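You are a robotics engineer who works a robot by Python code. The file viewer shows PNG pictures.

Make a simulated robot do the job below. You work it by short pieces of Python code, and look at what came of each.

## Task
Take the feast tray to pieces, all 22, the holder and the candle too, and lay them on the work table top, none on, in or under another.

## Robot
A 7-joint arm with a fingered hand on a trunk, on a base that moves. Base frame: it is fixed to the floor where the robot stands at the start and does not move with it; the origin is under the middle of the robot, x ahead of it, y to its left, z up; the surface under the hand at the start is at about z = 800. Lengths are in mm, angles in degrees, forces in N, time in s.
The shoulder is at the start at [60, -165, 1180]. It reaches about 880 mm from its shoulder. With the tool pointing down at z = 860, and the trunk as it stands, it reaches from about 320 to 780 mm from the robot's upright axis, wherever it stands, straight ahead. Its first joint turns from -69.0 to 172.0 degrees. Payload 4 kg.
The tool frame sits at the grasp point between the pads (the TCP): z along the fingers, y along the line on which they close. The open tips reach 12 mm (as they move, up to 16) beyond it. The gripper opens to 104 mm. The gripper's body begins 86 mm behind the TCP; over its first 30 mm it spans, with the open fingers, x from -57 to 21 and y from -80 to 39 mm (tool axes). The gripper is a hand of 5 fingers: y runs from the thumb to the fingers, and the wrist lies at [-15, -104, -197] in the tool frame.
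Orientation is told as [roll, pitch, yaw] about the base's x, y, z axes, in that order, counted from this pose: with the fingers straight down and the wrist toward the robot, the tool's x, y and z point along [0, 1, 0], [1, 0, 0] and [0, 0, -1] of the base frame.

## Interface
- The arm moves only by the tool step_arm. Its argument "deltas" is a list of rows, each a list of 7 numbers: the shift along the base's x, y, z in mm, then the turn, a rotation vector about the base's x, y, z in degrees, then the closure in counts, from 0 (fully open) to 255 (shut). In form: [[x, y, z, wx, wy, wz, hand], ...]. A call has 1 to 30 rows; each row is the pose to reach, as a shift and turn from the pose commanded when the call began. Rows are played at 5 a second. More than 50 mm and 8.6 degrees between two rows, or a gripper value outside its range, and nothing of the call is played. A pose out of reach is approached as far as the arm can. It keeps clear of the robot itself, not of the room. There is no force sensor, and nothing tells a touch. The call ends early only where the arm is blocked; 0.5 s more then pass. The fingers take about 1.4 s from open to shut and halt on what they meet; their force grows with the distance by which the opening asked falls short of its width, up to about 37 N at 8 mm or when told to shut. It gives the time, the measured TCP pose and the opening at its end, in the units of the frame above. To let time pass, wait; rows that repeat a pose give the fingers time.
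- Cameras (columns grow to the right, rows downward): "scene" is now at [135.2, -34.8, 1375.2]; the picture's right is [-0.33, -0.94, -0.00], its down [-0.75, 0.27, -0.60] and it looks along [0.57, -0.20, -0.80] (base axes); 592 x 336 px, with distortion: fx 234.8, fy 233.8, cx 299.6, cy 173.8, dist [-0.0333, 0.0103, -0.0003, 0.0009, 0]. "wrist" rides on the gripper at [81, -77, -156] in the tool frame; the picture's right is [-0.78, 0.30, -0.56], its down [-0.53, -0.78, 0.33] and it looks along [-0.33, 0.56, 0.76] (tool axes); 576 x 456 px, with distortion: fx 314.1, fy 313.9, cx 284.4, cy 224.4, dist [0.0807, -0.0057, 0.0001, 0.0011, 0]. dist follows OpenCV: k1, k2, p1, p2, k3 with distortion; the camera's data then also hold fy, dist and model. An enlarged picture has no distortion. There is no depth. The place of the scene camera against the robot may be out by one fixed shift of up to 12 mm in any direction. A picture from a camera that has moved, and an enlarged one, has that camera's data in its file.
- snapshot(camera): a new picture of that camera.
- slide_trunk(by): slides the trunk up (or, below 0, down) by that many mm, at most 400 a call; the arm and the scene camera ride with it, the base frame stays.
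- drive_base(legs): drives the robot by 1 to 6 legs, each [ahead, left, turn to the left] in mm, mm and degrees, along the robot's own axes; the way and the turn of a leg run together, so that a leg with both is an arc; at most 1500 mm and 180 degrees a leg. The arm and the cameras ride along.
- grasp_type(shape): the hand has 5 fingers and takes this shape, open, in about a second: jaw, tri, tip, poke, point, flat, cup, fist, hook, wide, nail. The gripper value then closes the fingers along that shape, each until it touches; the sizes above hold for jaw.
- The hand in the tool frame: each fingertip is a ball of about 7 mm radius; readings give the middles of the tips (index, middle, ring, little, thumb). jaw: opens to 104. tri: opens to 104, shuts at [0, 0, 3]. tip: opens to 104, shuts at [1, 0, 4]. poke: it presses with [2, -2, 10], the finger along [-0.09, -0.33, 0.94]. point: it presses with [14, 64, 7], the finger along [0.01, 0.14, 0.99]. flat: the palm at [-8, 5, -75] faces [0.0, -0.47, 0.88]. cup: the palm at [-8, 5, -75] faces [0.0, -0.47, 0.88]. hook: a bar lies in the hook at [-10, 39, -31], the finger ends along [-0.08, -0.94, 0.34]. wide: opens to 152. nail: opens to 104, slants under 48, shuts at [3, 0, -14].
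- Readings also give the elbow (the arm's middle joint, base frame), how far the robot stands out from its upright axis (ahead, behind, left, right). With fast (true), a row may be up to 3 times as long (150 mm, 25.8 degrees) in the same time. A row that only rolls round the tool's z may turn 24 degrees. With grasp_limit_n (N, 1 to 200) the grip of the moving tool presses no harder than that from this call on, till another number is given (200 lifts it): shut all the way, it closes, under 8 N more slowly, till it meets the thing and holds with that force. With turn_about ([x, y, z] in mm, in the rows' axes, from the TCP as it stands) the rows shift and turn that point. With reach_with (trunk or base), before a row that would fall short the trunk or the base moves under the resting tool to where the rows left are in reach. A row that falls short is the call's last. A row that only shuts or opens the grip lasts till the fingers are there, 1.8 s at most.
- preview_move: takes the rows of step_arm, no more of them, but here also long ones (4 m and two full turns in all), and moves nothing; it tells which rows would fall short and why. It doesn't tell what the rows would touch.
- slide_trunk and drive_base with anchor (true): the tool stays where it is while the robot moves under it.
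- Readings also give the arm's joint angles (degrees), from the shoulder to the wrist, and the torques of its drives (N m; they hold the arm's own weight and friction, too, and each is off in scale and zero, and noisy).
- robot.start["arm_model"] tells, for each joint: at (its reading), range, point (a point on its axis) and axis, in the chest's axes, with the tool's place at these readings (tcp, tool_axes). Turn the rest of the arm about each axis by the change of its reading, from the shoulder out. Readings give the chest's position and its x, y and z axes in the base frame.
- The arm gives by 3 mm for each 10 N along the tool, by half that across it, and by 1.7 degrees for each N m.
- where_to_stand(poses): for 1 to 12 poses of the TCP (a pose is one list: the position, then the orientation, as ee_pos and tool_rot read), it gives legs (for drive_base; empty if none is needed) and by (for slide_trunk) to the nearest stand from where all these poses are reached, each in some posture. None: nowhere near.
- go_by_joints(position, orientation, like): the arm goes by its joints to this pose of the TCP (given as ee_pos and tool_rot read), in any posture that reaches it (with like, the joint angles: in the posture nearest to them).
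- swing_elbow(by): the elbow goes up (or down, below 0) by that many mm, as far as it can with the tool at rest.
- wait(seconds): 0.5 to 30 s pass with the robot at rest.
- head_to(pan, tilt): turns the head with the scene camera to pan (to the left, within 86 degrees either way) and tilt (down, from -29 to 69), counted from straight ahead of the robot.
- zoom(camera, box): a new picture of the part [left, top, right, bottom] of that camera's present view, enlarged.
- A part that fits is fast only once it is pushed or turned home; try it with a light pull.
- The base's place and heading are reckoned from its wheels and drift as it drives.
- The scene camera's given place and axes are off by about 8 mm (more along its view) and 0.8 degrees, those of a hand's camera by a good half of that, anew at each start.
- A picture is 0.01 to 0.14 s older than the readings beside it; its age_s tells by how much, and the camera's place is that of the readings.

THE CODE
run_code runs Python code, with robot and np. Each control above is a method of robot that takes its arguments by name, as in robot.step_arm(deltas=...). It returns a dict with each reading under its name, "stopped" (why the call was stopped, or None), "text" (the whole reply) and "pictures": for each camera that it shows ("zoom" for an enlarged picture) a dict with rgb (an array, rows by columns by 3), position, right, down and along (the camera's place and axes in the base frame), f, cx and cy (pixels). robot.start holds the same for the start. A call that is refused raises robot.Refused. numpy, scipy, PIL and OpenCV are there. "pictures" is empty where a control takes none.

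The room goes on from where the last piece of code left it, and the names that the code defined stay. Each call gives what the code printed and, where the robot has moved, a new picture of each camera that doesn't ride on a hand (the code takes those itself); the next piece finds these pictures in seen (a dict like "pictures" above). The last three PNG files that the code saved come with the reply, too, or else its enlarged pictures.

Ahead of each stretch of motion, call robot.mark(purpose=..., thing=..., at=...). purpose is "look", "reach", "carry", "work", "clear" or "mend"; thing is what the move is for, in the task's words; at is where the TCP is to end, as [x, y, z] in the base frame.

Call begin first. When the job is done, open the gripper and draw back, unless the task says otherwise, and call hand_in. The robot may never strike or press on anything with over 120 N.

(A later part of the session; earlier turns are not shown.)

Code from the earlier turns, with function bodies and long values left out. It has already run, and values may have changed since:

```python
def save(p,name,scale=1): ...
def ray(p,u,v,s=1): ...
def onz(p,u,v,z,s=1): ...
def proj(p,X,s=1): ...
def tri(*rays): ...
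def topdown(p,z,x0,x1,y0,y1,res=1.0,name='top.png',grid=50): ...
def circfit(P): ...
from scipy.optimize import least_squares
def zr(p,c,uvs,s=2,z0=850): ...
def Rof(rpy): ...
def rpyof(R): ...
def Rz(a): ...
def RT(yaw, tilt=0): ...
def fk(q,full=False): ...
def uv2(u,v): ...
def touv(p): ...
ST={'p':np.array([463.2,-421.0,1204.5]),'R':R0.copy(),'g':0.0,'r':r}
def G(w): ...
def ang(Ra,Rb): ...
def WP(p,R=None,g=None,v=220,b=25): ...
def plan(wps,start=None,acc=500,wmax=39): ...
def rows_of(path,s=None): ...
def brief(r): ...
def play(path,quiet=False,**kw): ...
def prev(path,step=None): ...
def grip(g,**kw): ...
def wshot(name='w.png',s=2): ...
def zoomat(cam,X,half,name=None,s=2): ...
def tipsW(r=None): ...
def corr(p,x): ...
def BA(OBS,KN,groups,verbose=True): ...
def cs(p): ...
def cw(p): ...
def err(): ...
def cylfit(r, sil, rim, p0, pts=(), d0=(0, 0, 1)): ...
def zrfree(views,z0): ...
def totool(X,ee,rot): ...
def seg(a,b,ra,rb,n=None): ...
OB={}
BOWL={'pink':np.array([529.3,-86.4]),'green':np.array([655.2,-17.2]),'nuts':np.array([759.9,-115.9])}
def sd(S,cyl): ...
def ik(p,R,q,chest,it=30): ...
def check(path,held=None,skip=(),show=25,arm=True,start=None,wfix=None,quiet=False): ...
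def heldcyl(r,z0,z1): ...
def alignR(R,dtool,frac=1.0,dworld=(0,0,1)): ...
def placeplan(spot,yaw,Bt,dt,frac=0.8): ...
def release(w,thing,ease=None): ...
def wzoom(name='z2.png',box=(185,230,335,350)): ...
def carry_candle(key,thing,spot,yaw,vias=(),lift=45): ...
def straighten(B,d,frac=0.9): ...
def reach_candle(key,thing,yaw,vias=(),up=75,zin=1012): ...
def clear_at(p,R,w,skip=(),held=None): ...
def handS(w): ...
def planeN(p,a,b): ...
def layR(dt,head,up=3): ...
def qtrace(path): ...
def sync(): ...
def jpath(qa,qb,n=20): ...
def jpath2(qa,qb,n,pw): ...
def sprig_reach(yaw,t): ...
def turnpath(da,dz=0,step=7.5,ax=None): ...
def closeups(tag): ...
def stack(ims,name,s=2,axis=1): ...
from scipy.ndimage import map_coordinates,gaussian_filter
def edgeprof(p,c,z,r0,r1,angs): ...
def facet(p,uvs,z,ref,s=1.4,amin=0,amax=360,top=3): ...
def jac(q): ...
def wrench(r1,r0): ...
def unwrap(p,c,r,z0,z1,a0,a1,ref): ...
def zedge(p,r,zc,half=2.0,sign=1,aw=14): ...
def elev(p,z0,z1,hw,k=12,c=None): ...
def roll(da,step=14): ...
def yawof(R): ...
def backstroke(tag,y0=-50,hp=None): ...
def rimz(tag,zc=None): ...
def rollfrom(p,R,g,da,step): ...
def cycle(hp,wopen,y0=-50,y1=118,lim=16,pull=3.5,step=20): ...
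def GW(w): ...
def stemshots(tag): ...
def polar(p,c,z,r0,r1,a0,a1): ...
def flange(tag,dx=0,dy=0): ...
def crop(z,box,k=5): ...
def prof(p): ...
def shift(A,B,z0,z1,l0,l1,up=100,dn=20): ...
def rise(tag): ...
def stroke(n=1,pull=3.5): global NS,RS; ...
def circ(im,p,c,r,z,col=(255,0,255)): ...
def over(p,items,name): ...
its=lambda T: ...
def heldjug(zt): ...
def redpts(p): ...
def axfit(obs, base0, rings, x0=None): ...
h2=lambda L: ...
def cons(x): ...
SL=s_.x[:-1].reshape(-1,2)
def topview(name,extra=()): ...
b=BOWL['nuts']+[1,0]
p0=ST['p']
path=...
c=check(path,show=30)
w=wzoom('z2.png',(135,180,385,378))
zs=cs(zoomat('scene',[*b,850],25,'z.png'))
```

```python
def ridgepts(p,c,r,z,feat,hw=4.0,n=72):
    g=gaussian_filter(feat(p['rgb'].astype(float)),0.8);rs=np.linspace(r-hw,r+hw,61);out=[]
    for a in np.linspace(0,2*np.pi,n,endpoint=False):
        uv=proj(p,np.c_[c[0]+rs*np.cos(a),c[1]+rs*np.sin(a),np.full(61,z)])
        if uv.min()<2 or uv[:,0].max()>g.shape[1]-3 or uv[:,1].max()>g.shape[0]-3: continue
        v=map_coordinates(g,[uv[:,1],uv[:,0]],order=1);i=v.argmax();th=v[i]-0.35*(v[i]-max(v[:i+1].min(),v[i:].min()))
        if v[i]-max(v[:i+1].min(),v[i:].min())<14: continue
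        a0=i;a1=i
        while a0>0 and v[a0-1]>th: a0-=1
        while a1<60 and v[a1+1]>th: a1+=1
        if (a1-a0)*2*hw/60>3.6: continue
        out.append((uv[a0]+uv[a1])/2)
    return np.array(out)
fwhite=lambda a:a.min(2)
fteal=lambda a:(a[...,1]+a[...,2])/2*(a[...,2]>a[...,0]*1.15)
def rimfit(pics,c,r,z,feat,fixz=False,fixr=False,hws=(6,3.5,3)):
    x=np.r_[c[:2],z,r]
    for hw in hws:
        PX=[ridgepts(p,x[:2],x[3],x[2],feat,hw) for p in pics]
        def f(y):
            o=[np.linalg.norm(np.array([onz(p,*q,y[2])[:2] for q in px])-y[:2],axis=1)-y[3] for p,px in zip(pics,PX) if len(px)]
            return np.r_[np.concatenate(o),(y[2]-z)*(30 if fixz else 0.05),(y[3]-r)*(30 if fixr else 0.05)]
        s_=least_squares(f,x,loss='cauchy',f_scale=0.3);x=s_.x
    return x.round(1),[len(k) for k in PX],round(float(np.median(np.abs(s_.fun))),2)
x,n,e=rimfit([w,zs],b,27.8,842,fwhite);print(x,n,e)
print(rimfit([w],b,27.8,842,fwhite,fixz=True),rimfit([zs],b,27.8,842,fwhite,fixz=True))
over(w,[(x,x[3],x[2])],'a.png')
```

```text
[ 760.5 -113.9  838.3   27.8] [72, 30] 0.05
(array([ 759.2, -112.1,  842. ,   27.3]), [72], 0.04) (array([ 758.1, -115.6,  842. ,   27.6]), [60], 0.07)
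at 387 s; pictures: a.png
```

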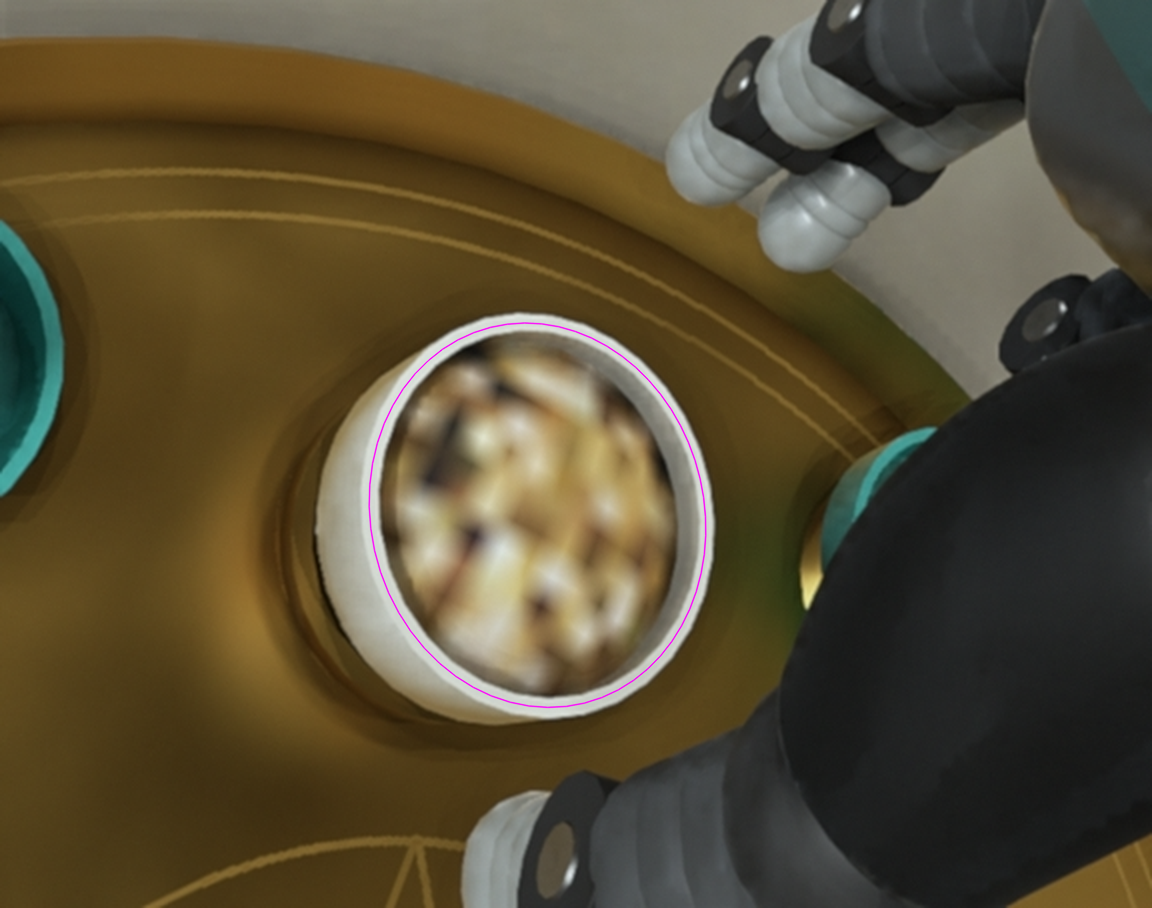

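```python
gp=np.r_[760.3,-113.8,831.5]+ST['R']@[0,1.0,0];gp[:2]-=err()[:2]*0.4
path=plan([WP([gp[0],gp[1],855],v=70,b=6),WP(gp,g=G(74),v=70)])
c=check(path,show=20)
path+=[(gp,ST['R'],255)]
r=play(path,grasp_limit_n=10);print(r['fingertips'])
w=wzoom('z2.png',(135,180,385,378));zs=cs(zoomat('scene',[*b,850],25,'z.png'))
xg=rimfit([w],gp,27.7,839,fwhite,fixr=True);print(xg)
```

```text
clearance [(5, 'thumb', 'bowlnuts', 3), (8, 'fing', 'bowlnuts', 3), (12, 'fing', 'tray', 3), (12, 'thumb', 'tray', 3), (14, 'tuck', 'bowlnuts', 3), (15, 'fing', 'table', 3), (15, 'thumb', 'table', 3), (19, 'fing', 'trayrim', 3)] | q end [ 72.  20. -85.  50.  49. -52.  51.]
t 389.9 pos [760.8, -114.3, 831.6] err [-0.9  0.1  0.1] rot [-0.1, 0.0, -7.6] aerr 0.4 w 52.8 stopped None
  q [72.6, 19.5, -83.9, 50.5, 48.5, -52.9, 51.0] tq [20.63, 0.5, 5.07, 1.05, -0.59, 0.38, -0.05] elbow [372.3, -259.5, 1092.9] chest z 1189.0
[[9.0, 32.7, 3.7], [-10.0, 33.6, 4.1], [-25.7, -7.0, -56.1], [-36.4, -7.2, -61.5], [-0.4, -34.7, 3.3]]
(array([ 757.7, -114.5,  839.9,   27.7]), [54], 0.06)
at 390 s; pictures: scene, z2.png, z.png
```

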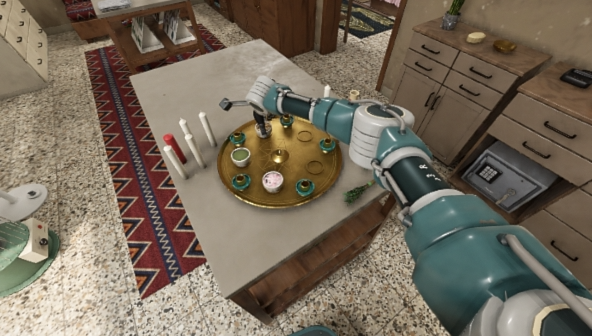

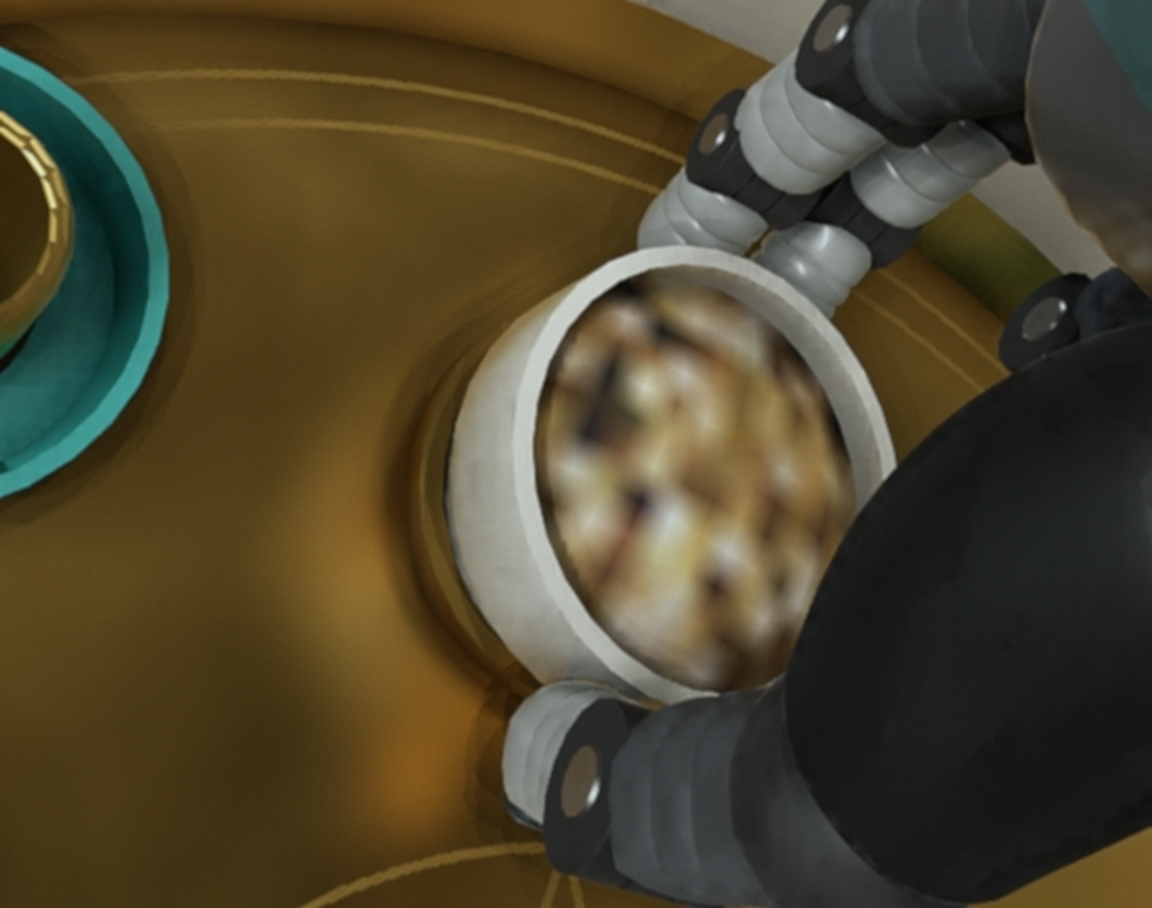

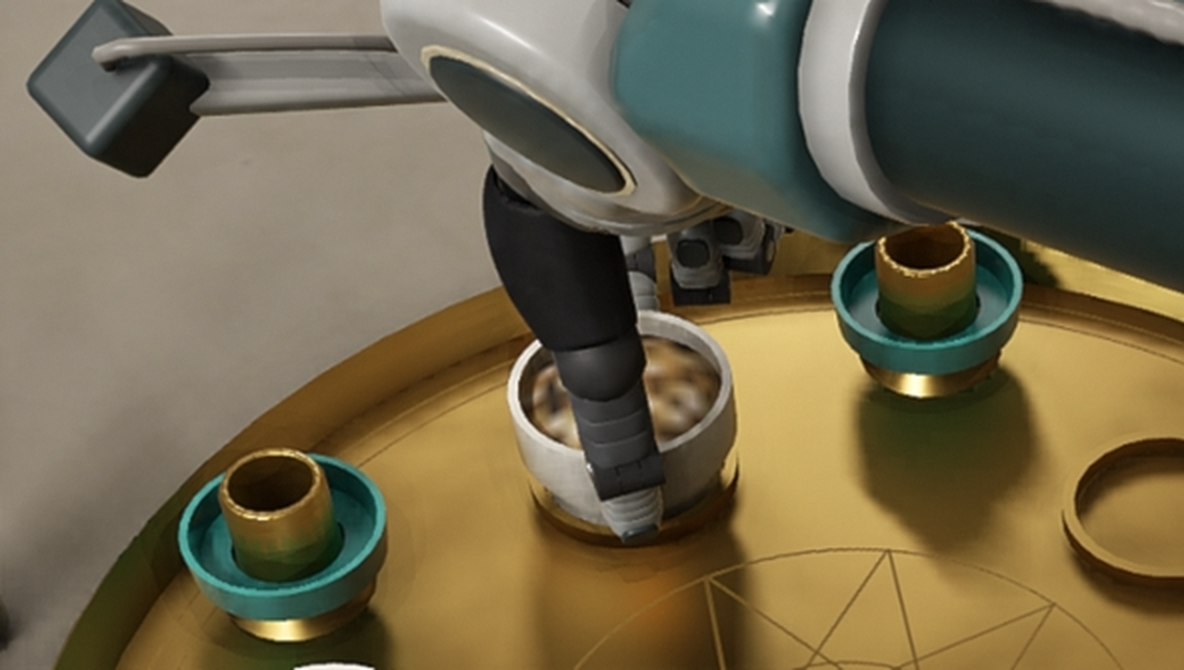

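```python
def heldbowl(zt): return [np.r_[17*np.cos(a),17*np.sin(a),zt-20,13] for a in np.arange(10)*np.pi/5]+[np.r_[15*np.cos(a),15*np.sin(a),zt-7,7.5] for a in np.arange(12)*np.pi/6]
OB.pop('bowlnuts')
tgt=uv2(*SL[0]);Rp=RT(-27);p0=ST['p'];zt=23.6
path=plan([WP(p0+[0,0,12],v=45,b=5),WP(p0+[-8,5,62],v=120,b=25),WP([600,20,898],RT(-24),v=190,b=60),WP([tgt[0]-4,tgt[1]-6,885],Rp,v=170,b=28),WP([*tgt,837],Rp,v=100)],acc=350)
assert prev(path);c=check(path,held=heldbowl(zt),wfix=58,show=40,skip=('tray',))
assert all(k[0]>15 for k in c if k[2]!='table')
robot.mark(purpose='carry',thing='bowl of nuts',at=[*tgt,828])
r=play(path);print(r['fingertips'])
w=wzoom('z2.png',(135,180,385,378));zs=cs(zoomat('scene',[*tgt,850],30,'z.png'))
print(rimfit([w],ST['p'],27.7,ST['p'][2]+8,fwhite,fixr=True))
```

```text
preview: 16 rows; every row is in reach
clearance [(5, 'held', 'table', 0), (18, 'fing', 'table', 0), (18, 'thumb', 'table', 0), (27, 'fing', 'wF', 15), (30, 'held', 'bowlgreen', 7), (33, 'held', 'sockNL', 9), (35, 'fing', 'wN', 15), (36, 'held', 'ringL', 0), (37, 'held', 'wN', 15), (38, 'held', 'ringF', 0)] | q end [ 70.   2. -90.  75.  34. -92. 103.]
t 394.2 pos [587.1, 116.1, 838.2] err [1.4 0.4 1.2] rot [0.0, 0.1, -26.4] aerr 0.6 w 51.0 stopped None
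  q [70.6, 0.9, -90.5, 74.4, 35.1, -92.0, 102.3] tq [17.69, -2.61, 6.2, 1.13, -0.99, -0.12, -0.12] elbow [377.2, -151.5, 1076.2] chest z 1188.9
[[7.4, 32.2, 4.0], [-8.8, 33.0, 3.9], [-24.7, -3.8, -65.7], [-37.0, -5.9, -71.1], [1.2, -33.9, 2.9]]
(array([584.3, 116.4, 846.1,  27.7]), [53], 0.04)
at 394 s; pictures: scene, z2.png, z.png
```

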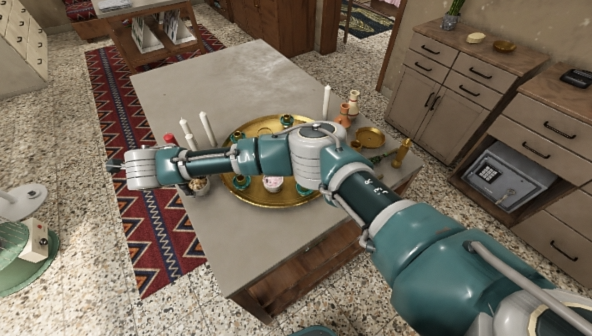

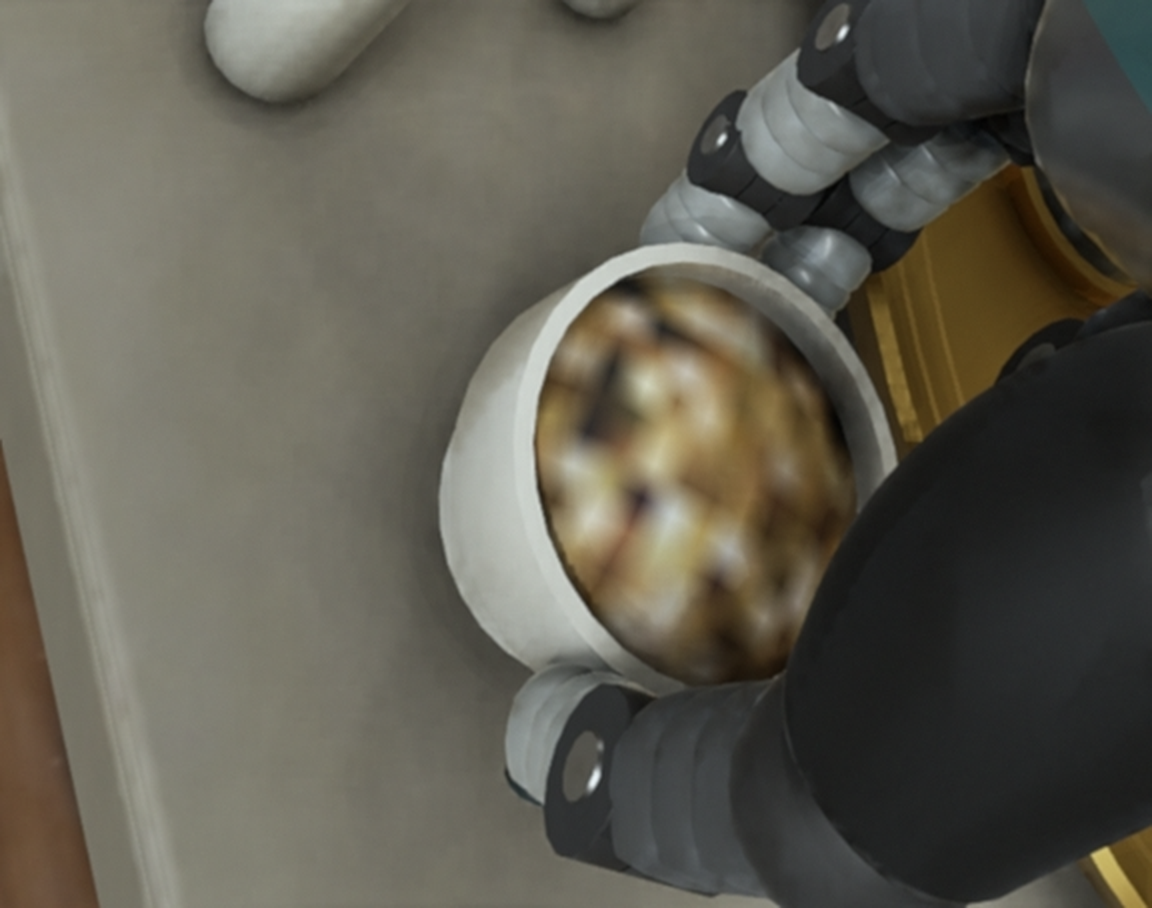

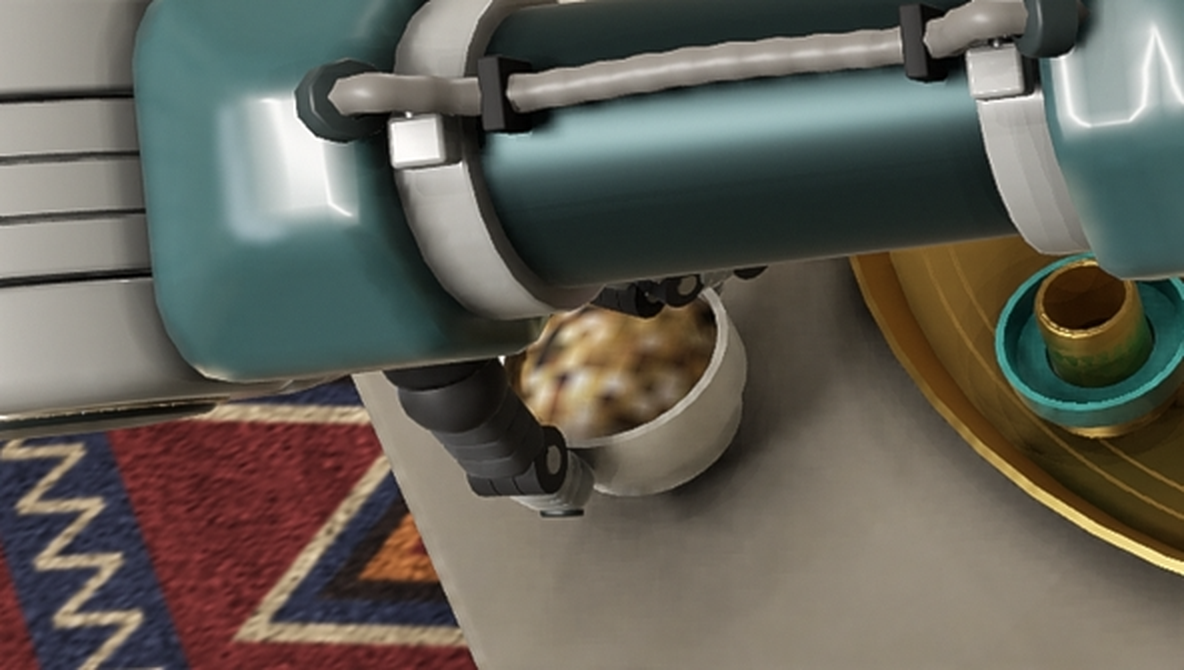

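```python
def setdown(zc,xy=None,R=None,tries=3,over_=2.0):
    r0=ST['r'];xy=ST['p'][:2] if xy is None else xy
    wps=([WP([*xy,zc+3.5],R,v=45,b=2)] if ST['p'][2]>zc+6 else [])+[WP([*xy,zc-over_],R,v=20)]
    r=play(plan(wps))
    for i in range(tries):
        fz=wrench(r,r0)[0][2];ez=err()[2];print('  fz',fz,'ez',round(ez,1))
        if (fz<-2.5 and ez>0.8) or ez>2.6 or fz<-4.5: return True
        r=play(plan([WP(ST['p']+[0,0,-2],v=15)]))
    return False
print(setdown(828.3))
w=wzoom('z2.png',(135,180,385,378))
```

```text
t 395.3 pos [585.6, 117.2, 827.3] err [-0.1  1.5  1. ] rot [0.0, 0.1, -26.4] aerr 0.6 w 50.6 stopped None
  q [69.6, 0.7, -90.9, 73.6, 34.3, -91.1, 102.5] tq [17.19, -2.6, 5.8, 0.79, -0.86, -0.23, -0.08] elbow [376.4, -149.3, 1070.2] chest z 1188.9
  fz -1.2 ez 1.0
t 395.7 pos [585.5, 117.0, 826.9] err [-0.2  1.3  2.6] rot [0.1, 0.0, -26.4] aerr 0.6 w 50.6 stopped None
  q [69.5, 0.7, -91.0, 73.6, 34.2, -91.0, 102.6] tq [14.73, -1.07, 4.61, 0.82, -0.55, -0.28, -0.13] elbow [376.4, -149.3, 1070.2] chest z 1189.6
  fz -4.9 ez 2.6
True
at 396 s; pictures: scene, z2.png
```

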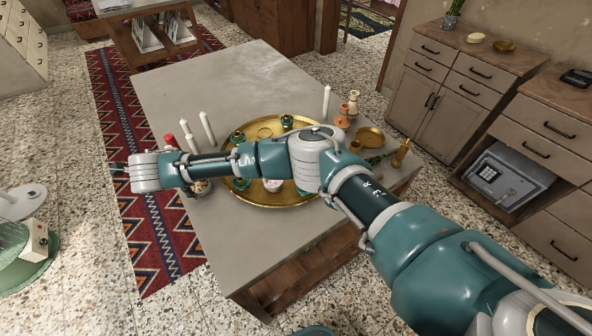

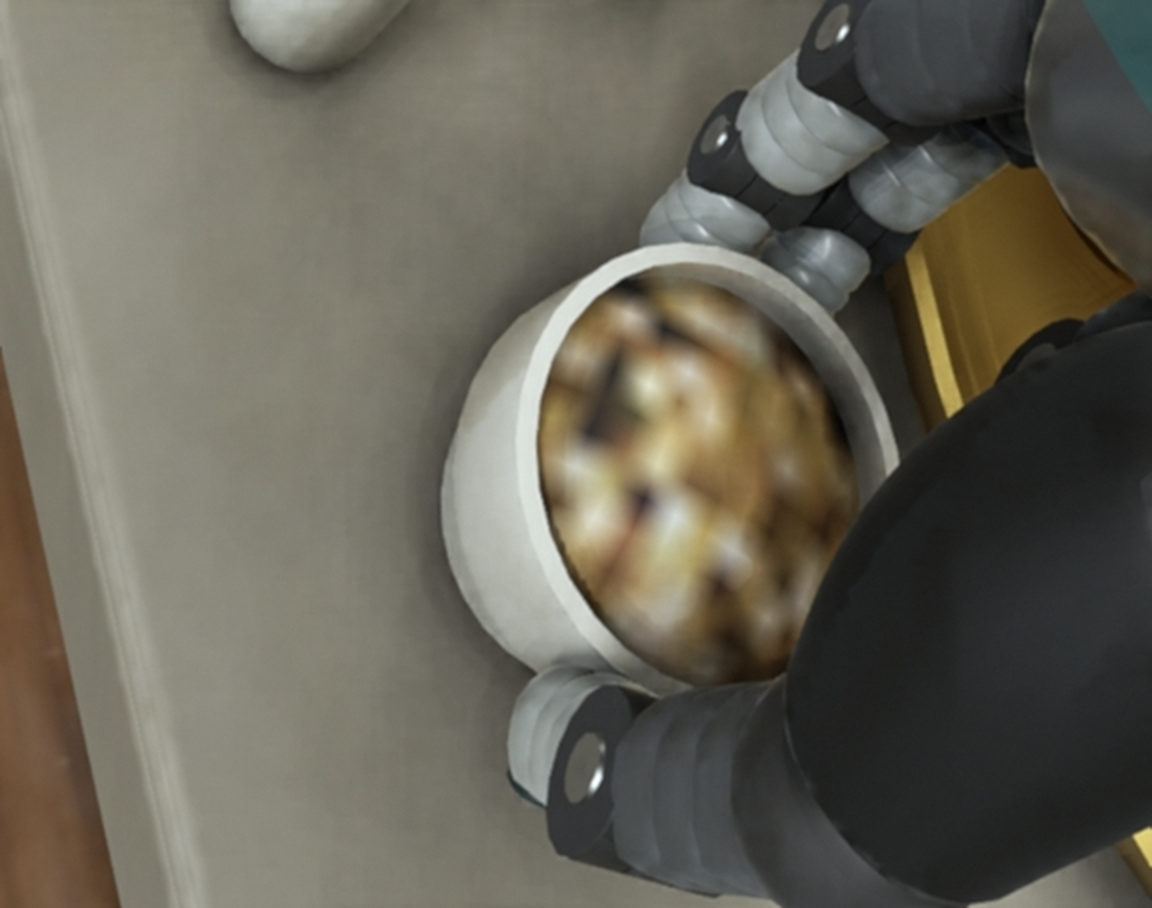

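```python
bp=np.array(ST['r']['ee_pos'])+ST['R']@[0,-1.5,0]
release(76,'bowl of nuts')
OB['bowlnutsT']=[(bp[0],bp[1],29.5,802,836)]
b=BOWL['green']+[0.5,1.5];OB['bowlgreen']=[(b[0],b[1],29.2,808,840)];OB['bowlpink']=[(BOWL['pink'][0],BOWL['pink'][1]+1.5,29.2,808,840)]
for y in (-40,-25,-10,15,25,35,45,60): print(y,clear_at(np.r_[b,831],RT(y),80,skip=('table','tray','bowlgreen')),clear_at(np.r_[uv2(*SL[1]),827],RT(y),76,skip=('table','tray')))
robot.mark(purpose='reach',thing='green bowl',at=[*b,832])
p0=ST['p']
path=plan([WP([p0[0]-2,p0[1]-1,868],v=110,b=18),WP([600,45,885],RT(0),G(80),v=200,b=40),WP([*b,872],RT(25),G(80),v=160)])
print(prev(path));c=check(path,show=30)
```

```text
-40 (19, 'fing', 'ringL') (19, 'fing', 'bowlnutsT')
-25 (12, 'fing', 'ringL') (9, 'fing', 'bowlnutsT')
-10 (9, 'thumb', 'ringNL') (0, 'fing', 'bowlnutsT')
15 (13, 'fing', 'ringL') (-1, 'fing', 'bowlnutsT')
25 (17, 'fing', 'ringL') (-3, 'fing', 'bowlnutsT')
35 (22, 'fing', 'ringL') (-2, 'fing', 'bowlnutsT')
45 (29, 'fing', 'ringL') (1, 'fing', 'bowlnutsT')
60 (35, 'tuck', 'sockL') (10, 'fing', 'bowlnutsT')
preview: 12 rows; every row is in reach
True
clearance [(6, 'thumb', 'bowlnutsT', 0), (10, 'fing', 'bowlnutsT', 0), (12, 'fing', 'table', 0), (12, 'thumb', 'table', 0), (17, 'tuck', 'bowlnutsT', 0), (22, 'fing', 'trayrim', 0), (24, 'fing', 'wF', 4), (24, 'thumb', 'sockNL', 9), (26, 'fing', 'bowlgreen', 10), (26, 'thumb', 'bowlgreen', 11)] | q end [ 77.  30. -90.  81.  58. -50.  37.]
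at 397 s; pictures: scene
```

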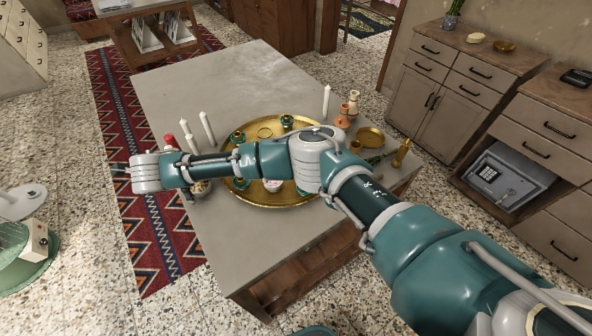

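```python
path=plan([WP([p0[0]-2,p0[1]-1,870],v=110,b=18),WP([612,40,888],RT(-31),G(80),v=200,b=40),WP([*b,872],RT(-35),G(80),v=160)])
assert prev(path);c=check(path+[(np.r_[b,831],RT(-35),G(78))],show=40)
print([k for k in c if k[2][0] in 'wr' and not k[2].startswith('ring')])
assert all(k[0]>15 for k in c if k[2] in('wF','wN','wNL','wL','red'))
r=play(path)
w=wzoom('z2.png',(135,180,385,378));zs=cs(zoomat('scene',[*b,850],25,'z.png'))
xw=rimfit([w],b,27.7,839,fwhite,fixr=True);print(xw,rimfit([w],b,27.7,839,fwhite,fixz=True))
```

```text
preview: 8 rows; every row is in reach
clearance [(6, 'thumb', 'bowlnutsT', 0), (8, 'fing', 'bowlgreen', 8), (9, 'thumb', 'bowlgreen', 8), (10, 'fing', 'bowlnutsT', 0), (12, 'fing', 'table', 0), (12, 'fing', 'tray', 8), (12, 'thumb', 'table', 0), (12, 'thumb', 'tray', 8), (16, 'tuck', 'bowlgreen', 8), (17, 'fing', 'ringL', 8)] | q end [ 71.  14. -88.  71.  36. -85.  98.]
[(25, 'fing', 'wF', 3), (35, 'cam', 'wF', 8), (35, 'fing', 'wN', 0)]
t 399.6 pos [654.9, -16.1, 873.6] err [-0.8 -0.4  1.6] rot [-0.1, 0.2, -34.9] aerr 0.2 w 80.3 stopped None
  q [74.2, 14.8, -85.8, 74.7, 38.3, -89.7, 96.2] tq [18.59, -0.66, 6.01, 1.02, -0.99, -0.21, -0.05] elbow [379.5, -232.3, 1100.3] chest z 1190.3
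(array([656.8, -15.7, 839.6,  27.7]), [72], 0.04) (array([656.9, -16.1, 839. ,  27.8]), [72], 0.04)
at 400 s; pictures: scene, z2.png, z.png
```

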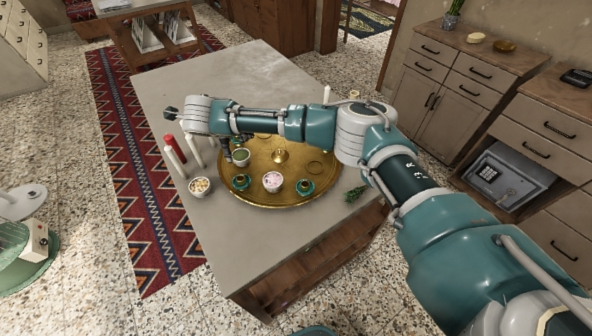

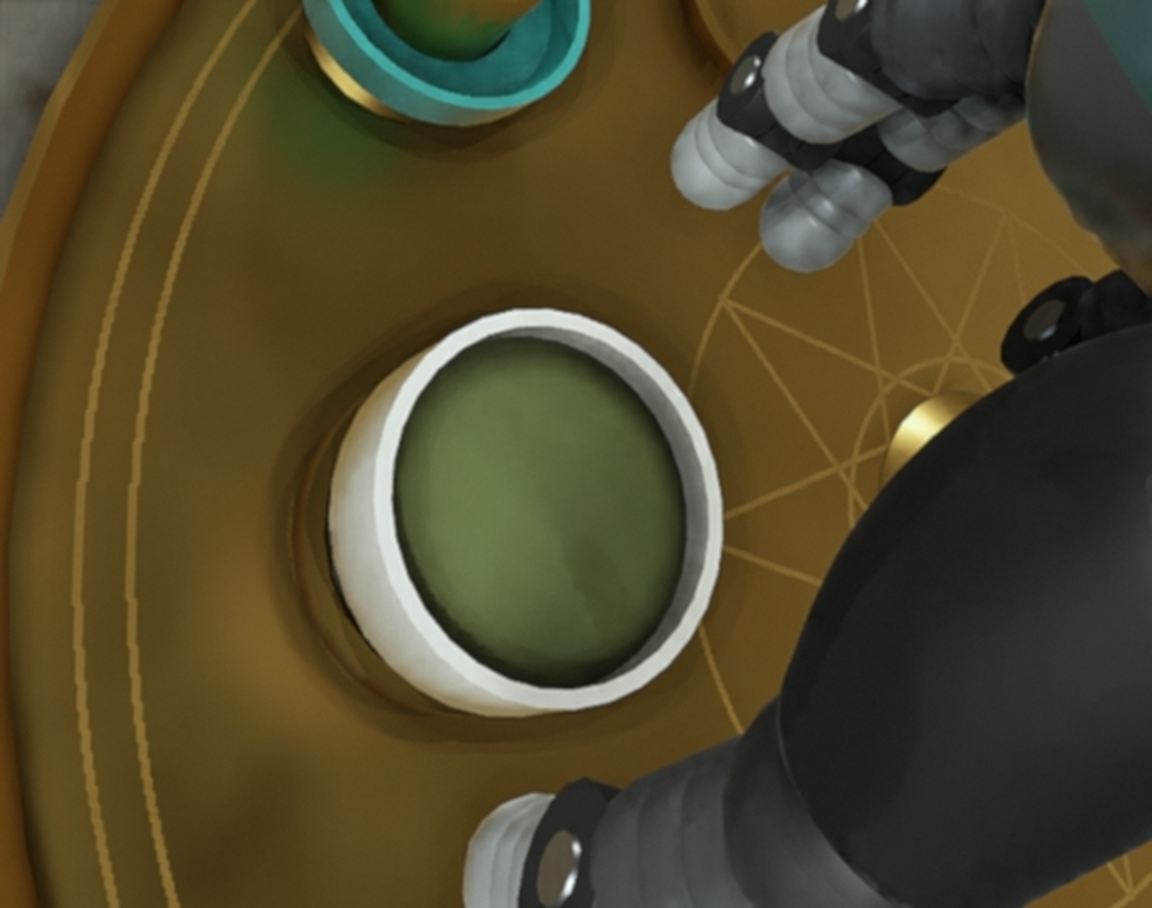

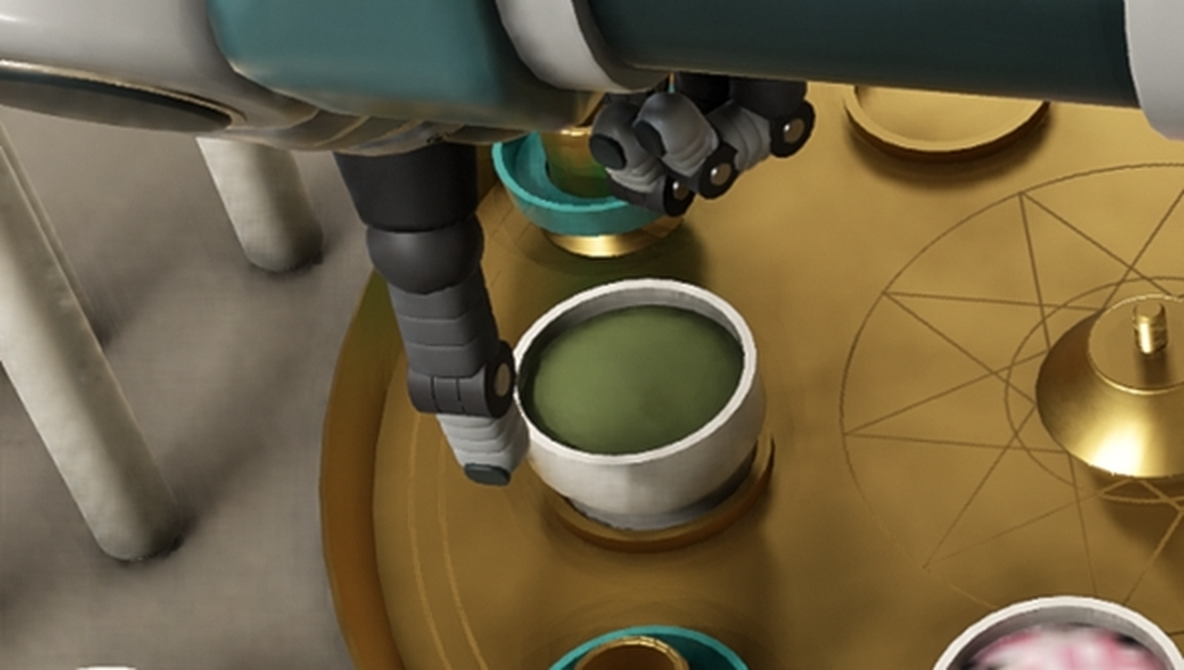

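```python
def gripbowl(xw):
    gp=np.r_[xw[:2],831.5]+ST['R']@[0,2.3,0];gp[:2]-=err()[:2]*0.4
    path=plan([WP([gp[0],gp[1],855],v=70,b=6),WP(gp,g=G(74),v=70)])+[(gp,ST['R'],255)]
    r=play(path,grasp_limit_n=10);print(r['fingertips'])
    w=wzoom('z1.png',(135,180,385,378));xg=rimfit([w],gp,27.7,839,fwhite,fixr=True);print(xg)
    assert 48<r['width']<58
    return r['ee_pos'][2]
zg=gripbowl(xw[0])
OB.pop('bowlgreen')
tgt=uv2(*SL[1]);Rp=RT(-37);tgt=tgt+(Rp@[0,2.3,0])[:2];p0=ST['p']
path=plan([WP(p0+[0,0,12],v=45,b=5),WP(p0+[-8,2,60],v=120,b=25),WP([tgt[0]+4,tgt[1]-6,888],Rp,v=170,b=28),WP([*tgt,836],Rp,v=100)],acc=350)
assert prev(path);c=check(path,held=heldbowl(zt),wfix=58,show=40,skip=('tray',))
assert all(k[0]>12 for k in c if k[2]!='table')
robot.mark(purpose='carry',thing='green bowl',at=[*tgt,827])
r=play(path);print(r['fingertips'])
w=wzoom('z2.png',(110,160,410,398))
print(rimfit([w],ST['p'],27.7,ST['p'][2]+8,fwhite,fixr=True))
```

```text
t 402.5 pos [658.2, -16.5, 833.0] err [-0.8  0.4  1.5] rot [-0.2, 0.2, -34.9] aerr 0.3 w 49.9 stopped None
  q [71.2, 13.6, -88.1, 70.8, 36.2, -85.1, 97.3] tq [18.97, -1.17, 6.2, 1.14, -0.87, -0.1, -0.09] elbow [377.9, -225.1, 1081.0] chest z 1190.5
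[[9.5, 29.9, 4.4], [-8.4, 30.9, 5.0], [-24.4, -7.3, -61.7], [-35.5, -7.4, -66.6], [0.4, -35.0, 3.1]]
(array([655.2, -13.9, 840. ,  27.7]), [57], 0.06)
preview: 13 rows; every row is in reach
clearance [(4, 'held', 'table', 0), (18, 'fing', 'table', 0), (18, 'thumb', 'table', 0), (19, 'fing', 'bowlnutsT', 12), (19, 'held', 'bowlnutsT', 11), (20, 'fing', 'ringL', 0), (24, 'held', 'sockNL', 6), (28, 'thumb', 'ringNL', 0), (29, 'fing', 'sockL', 0), (33, 'held', 'ringL', 0)] | q end [  67.    5.  -91.   90.   35. -107.  119.]
t 405.6 pos [510.0, 93.0, 834.9] err [ 0.7 -0.2 -1.1] rot [0.2, 0.1, -36.5] aerr 0.5 w 49.5 stopped None
  q [69.2, 4.7, -93.5, 90.1, 37.7, -105.0, 120.5] tq [16.07, -1.59, 6.44, 1.59, -0.89, -0.55, -0.06] elbow [380.0, -173.1, 1069.0] chest z 1190.4
[[9.5, 29.9, 4.4], [-8.4, 30.9, 5.0], [-25.2, -4.5, -64.6], [-37.4, -4.7, -70.7], [0.2, -36.4, 2.9]]
(array([506.2,  95.8, 844.8,  27.7]), [54], 0.07)
at 406 s; pictures: scene, z1.png, z2.png
```

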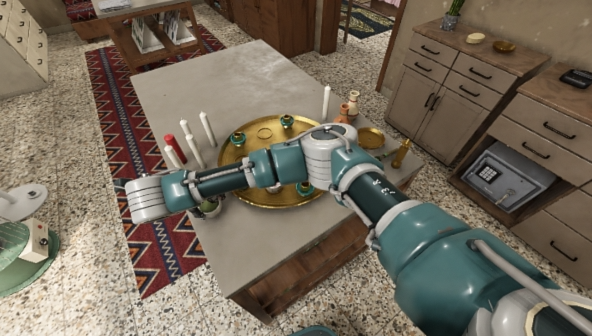

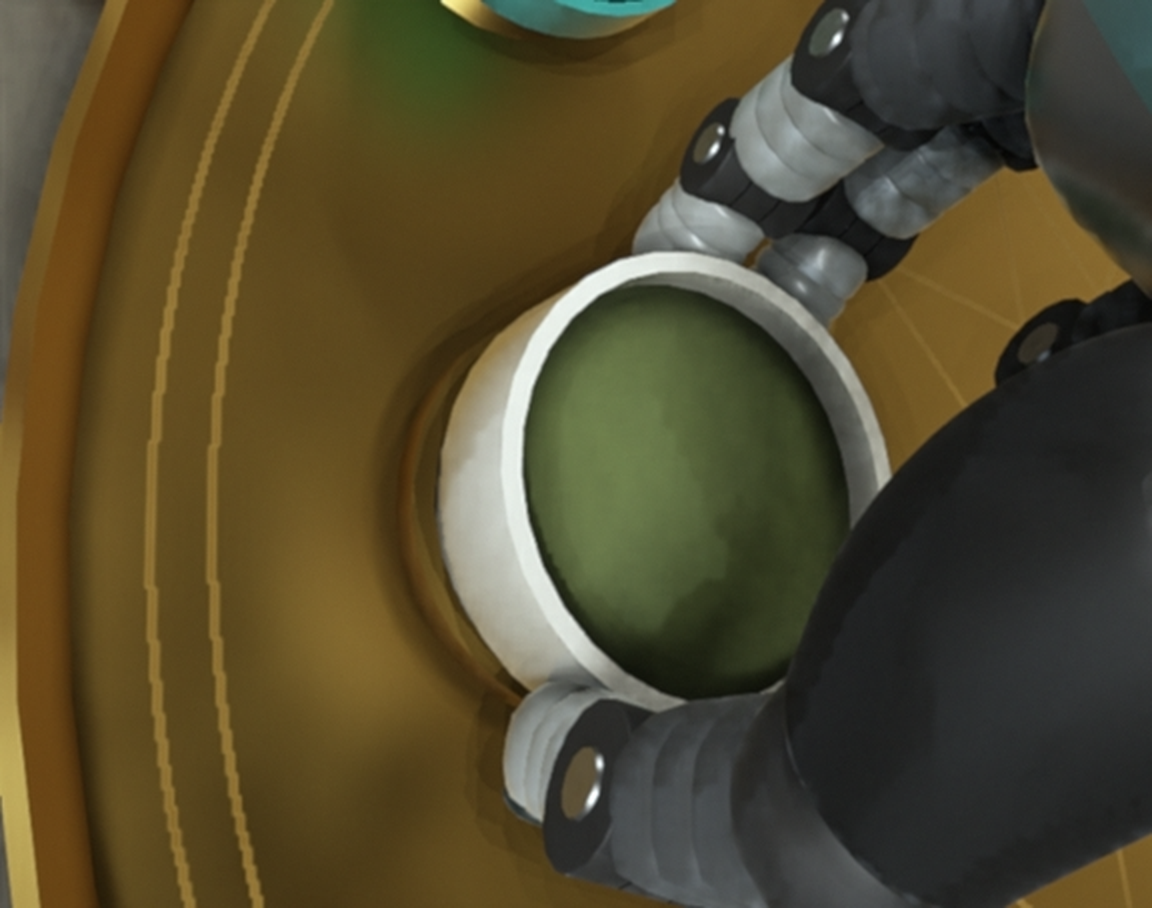

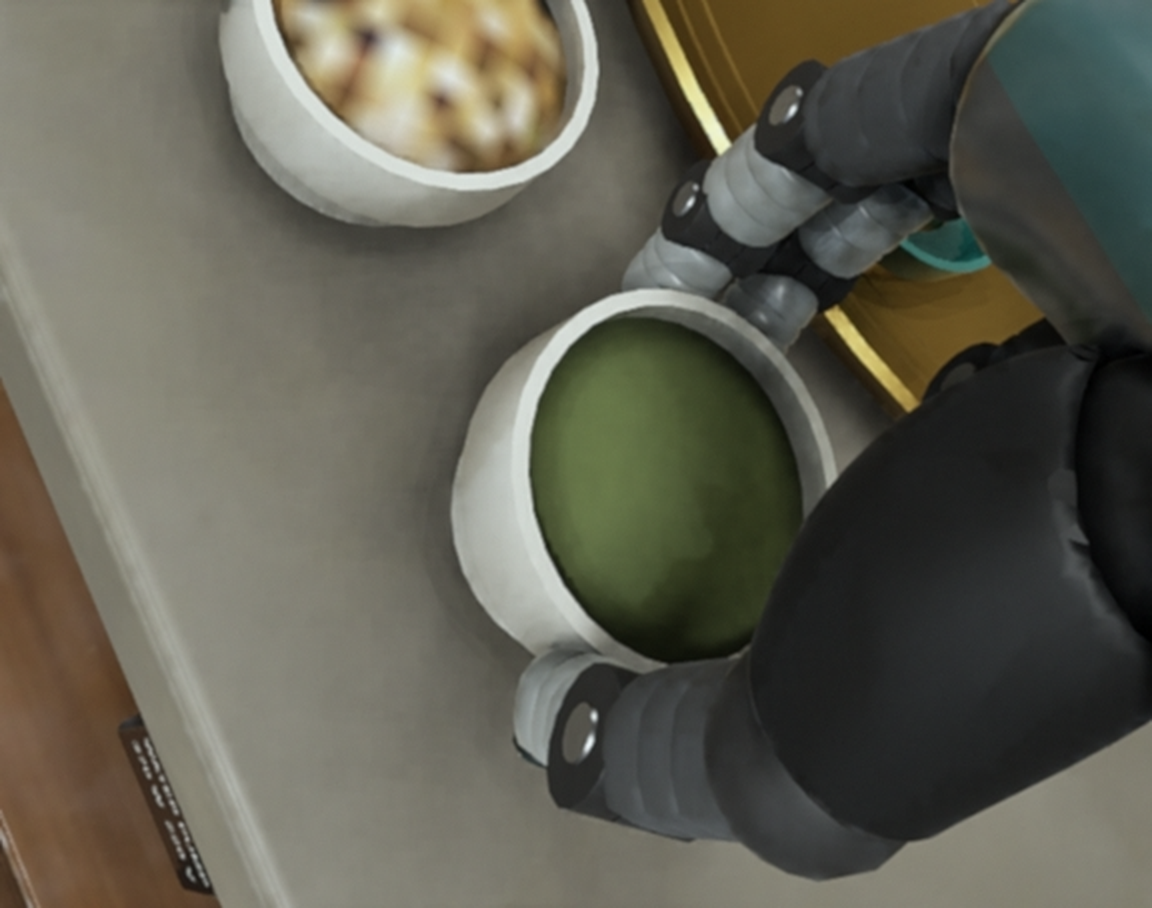

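```python
assert setdown(826.6)
w=wzoom('z1.png',(110,160,410,398));xx=rimfit([w],ST['p'],27.7,ST['p'][2]+10,fwhite,fixr=True);print(xx)
release(76,'green bowl')
OB['bowlgreenT']=[(xx[0][0],xx[0][1],29.5,802,836)]
b=BOWL['pink']+[1,1.5]
for y in (-40,-25,-10,15,25,35,45,60,75): print(y,clear_at(np.r_[b,831],RT(y),80,skip=('table','tray','bowlpink')),clear_at(np.r_[uv2(*SL[2]),827],RT(y),76,skip=('table','tray')))
robot.mark(purpose='reach',thing='pink bowl',at=[*b,832])
p0=ST['p']
path=plan([WP([p0[0],p0[1]-1,872],v=110,b=18),WP([518,10,888],RT(-15),G(80),v=200,b=40),WP([*b,872],RT(8),G(80),v=160)])
assert prev(path);c=check(path+[(np.r_[b,831],RT(8),G(78))],show=30)
assert c[0][0]>2
r=play(path)
w=wzoom('z2.png',(135,180,385,378))
xw=rimfit([w],b,27.7,839.5,fwhite,fixr=True);print(xw,rimfit([w],b,27.7,839.5,fwhite,fixz=True))
```

```text
t 406.4 pos [508.8, 93.1, 827.1] err [-0.5 -0.1  2.5] rot [0.2, 0.1, -36.4] aerr 0.6 w 49.5 stopped None
  q [68.3, 4.7, -94.0, 89.5, 36.9, -104.3, 120.7] tq [14.1, -1.92, 5.23, 0.79, -0.61, -0.19, -0.09] elbow [377.1, -174.5, 1062.9] chest z 1190.6
  fz -5.3 ez 2.5
(array([505.4,  95.9, 835.8,  27.7]), [53], 0.05)
-40 (39, 'fing', 'foot') (21, 'fing', 'bowlgreenT')
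-25 (40, 'fing', 'foot') (13, 'fing', 'bowlgreenT')
-10 (39, 'fing', 'foot') (8, 'fing', 'bowlgreenT')
15 (30, 'fing', 'ringNL') (8, 'fing', 'bowlgreenT')
25 (23, 'fing', 'ringNL') (8, 'fing', 'bowlgreenT')
35 (16, 'fing', 'ringNL') (10, 'fing', 'bowlgreenT')
45 (12, 'fing', 'ringNL') (15, 'fing', 'bowlgreenT')
60 (10, 'fing', 'ringNL') (25, 'fing', 'bowlgreenT')
75 (10, 'fing', 'ringNL') (28, 'tuck', 'bowlgreenT')
preview: 11 rows; every row is in reach
clearance [(3, 'thumb', 'bowlgreenT', 0), (8, 'thumb', 'bowlpink', 11), (9, 'fing', 'bowlpink', 11), (12, 'fing', 'bowlgreenT', 0), (12, 'fing', 'table', 0), (12, 'fing', 'tray', 11), (12, 'thumb', 'table', 0), (12, 'thumb', 'tray', 11), (16, 'tuck', 'bowlpink', 11), (17, 'fing', 'bowlnutsT', 0)] | q end [ 73.  46. -99. 111.  34. -60.  75.]
t 411.0 pos [530.7, -85.2, 872.3] err [ 0.4 -0.3  0.3] rot [-0.2, 0.3, 8.0] aerr 0.4 w 79.2 stopped None
  q [77.3, 46.7, -96.6, 114.9, 39.2, -65.2, 73.2] tq [14.35, 0.71, 7.21, 0.56, -0.78, 0.14, -0.05] elbow [300.7, -397.6, 1134.3] chest z 1190.3
(array([529.3, -87. , 840.9,  27.7]), [72], 0.03) (array([530. , -87.5, 839.5,  27.9]), [72], 0.04)
at 411 s; pictures: scene, z1.png, z2.png
```

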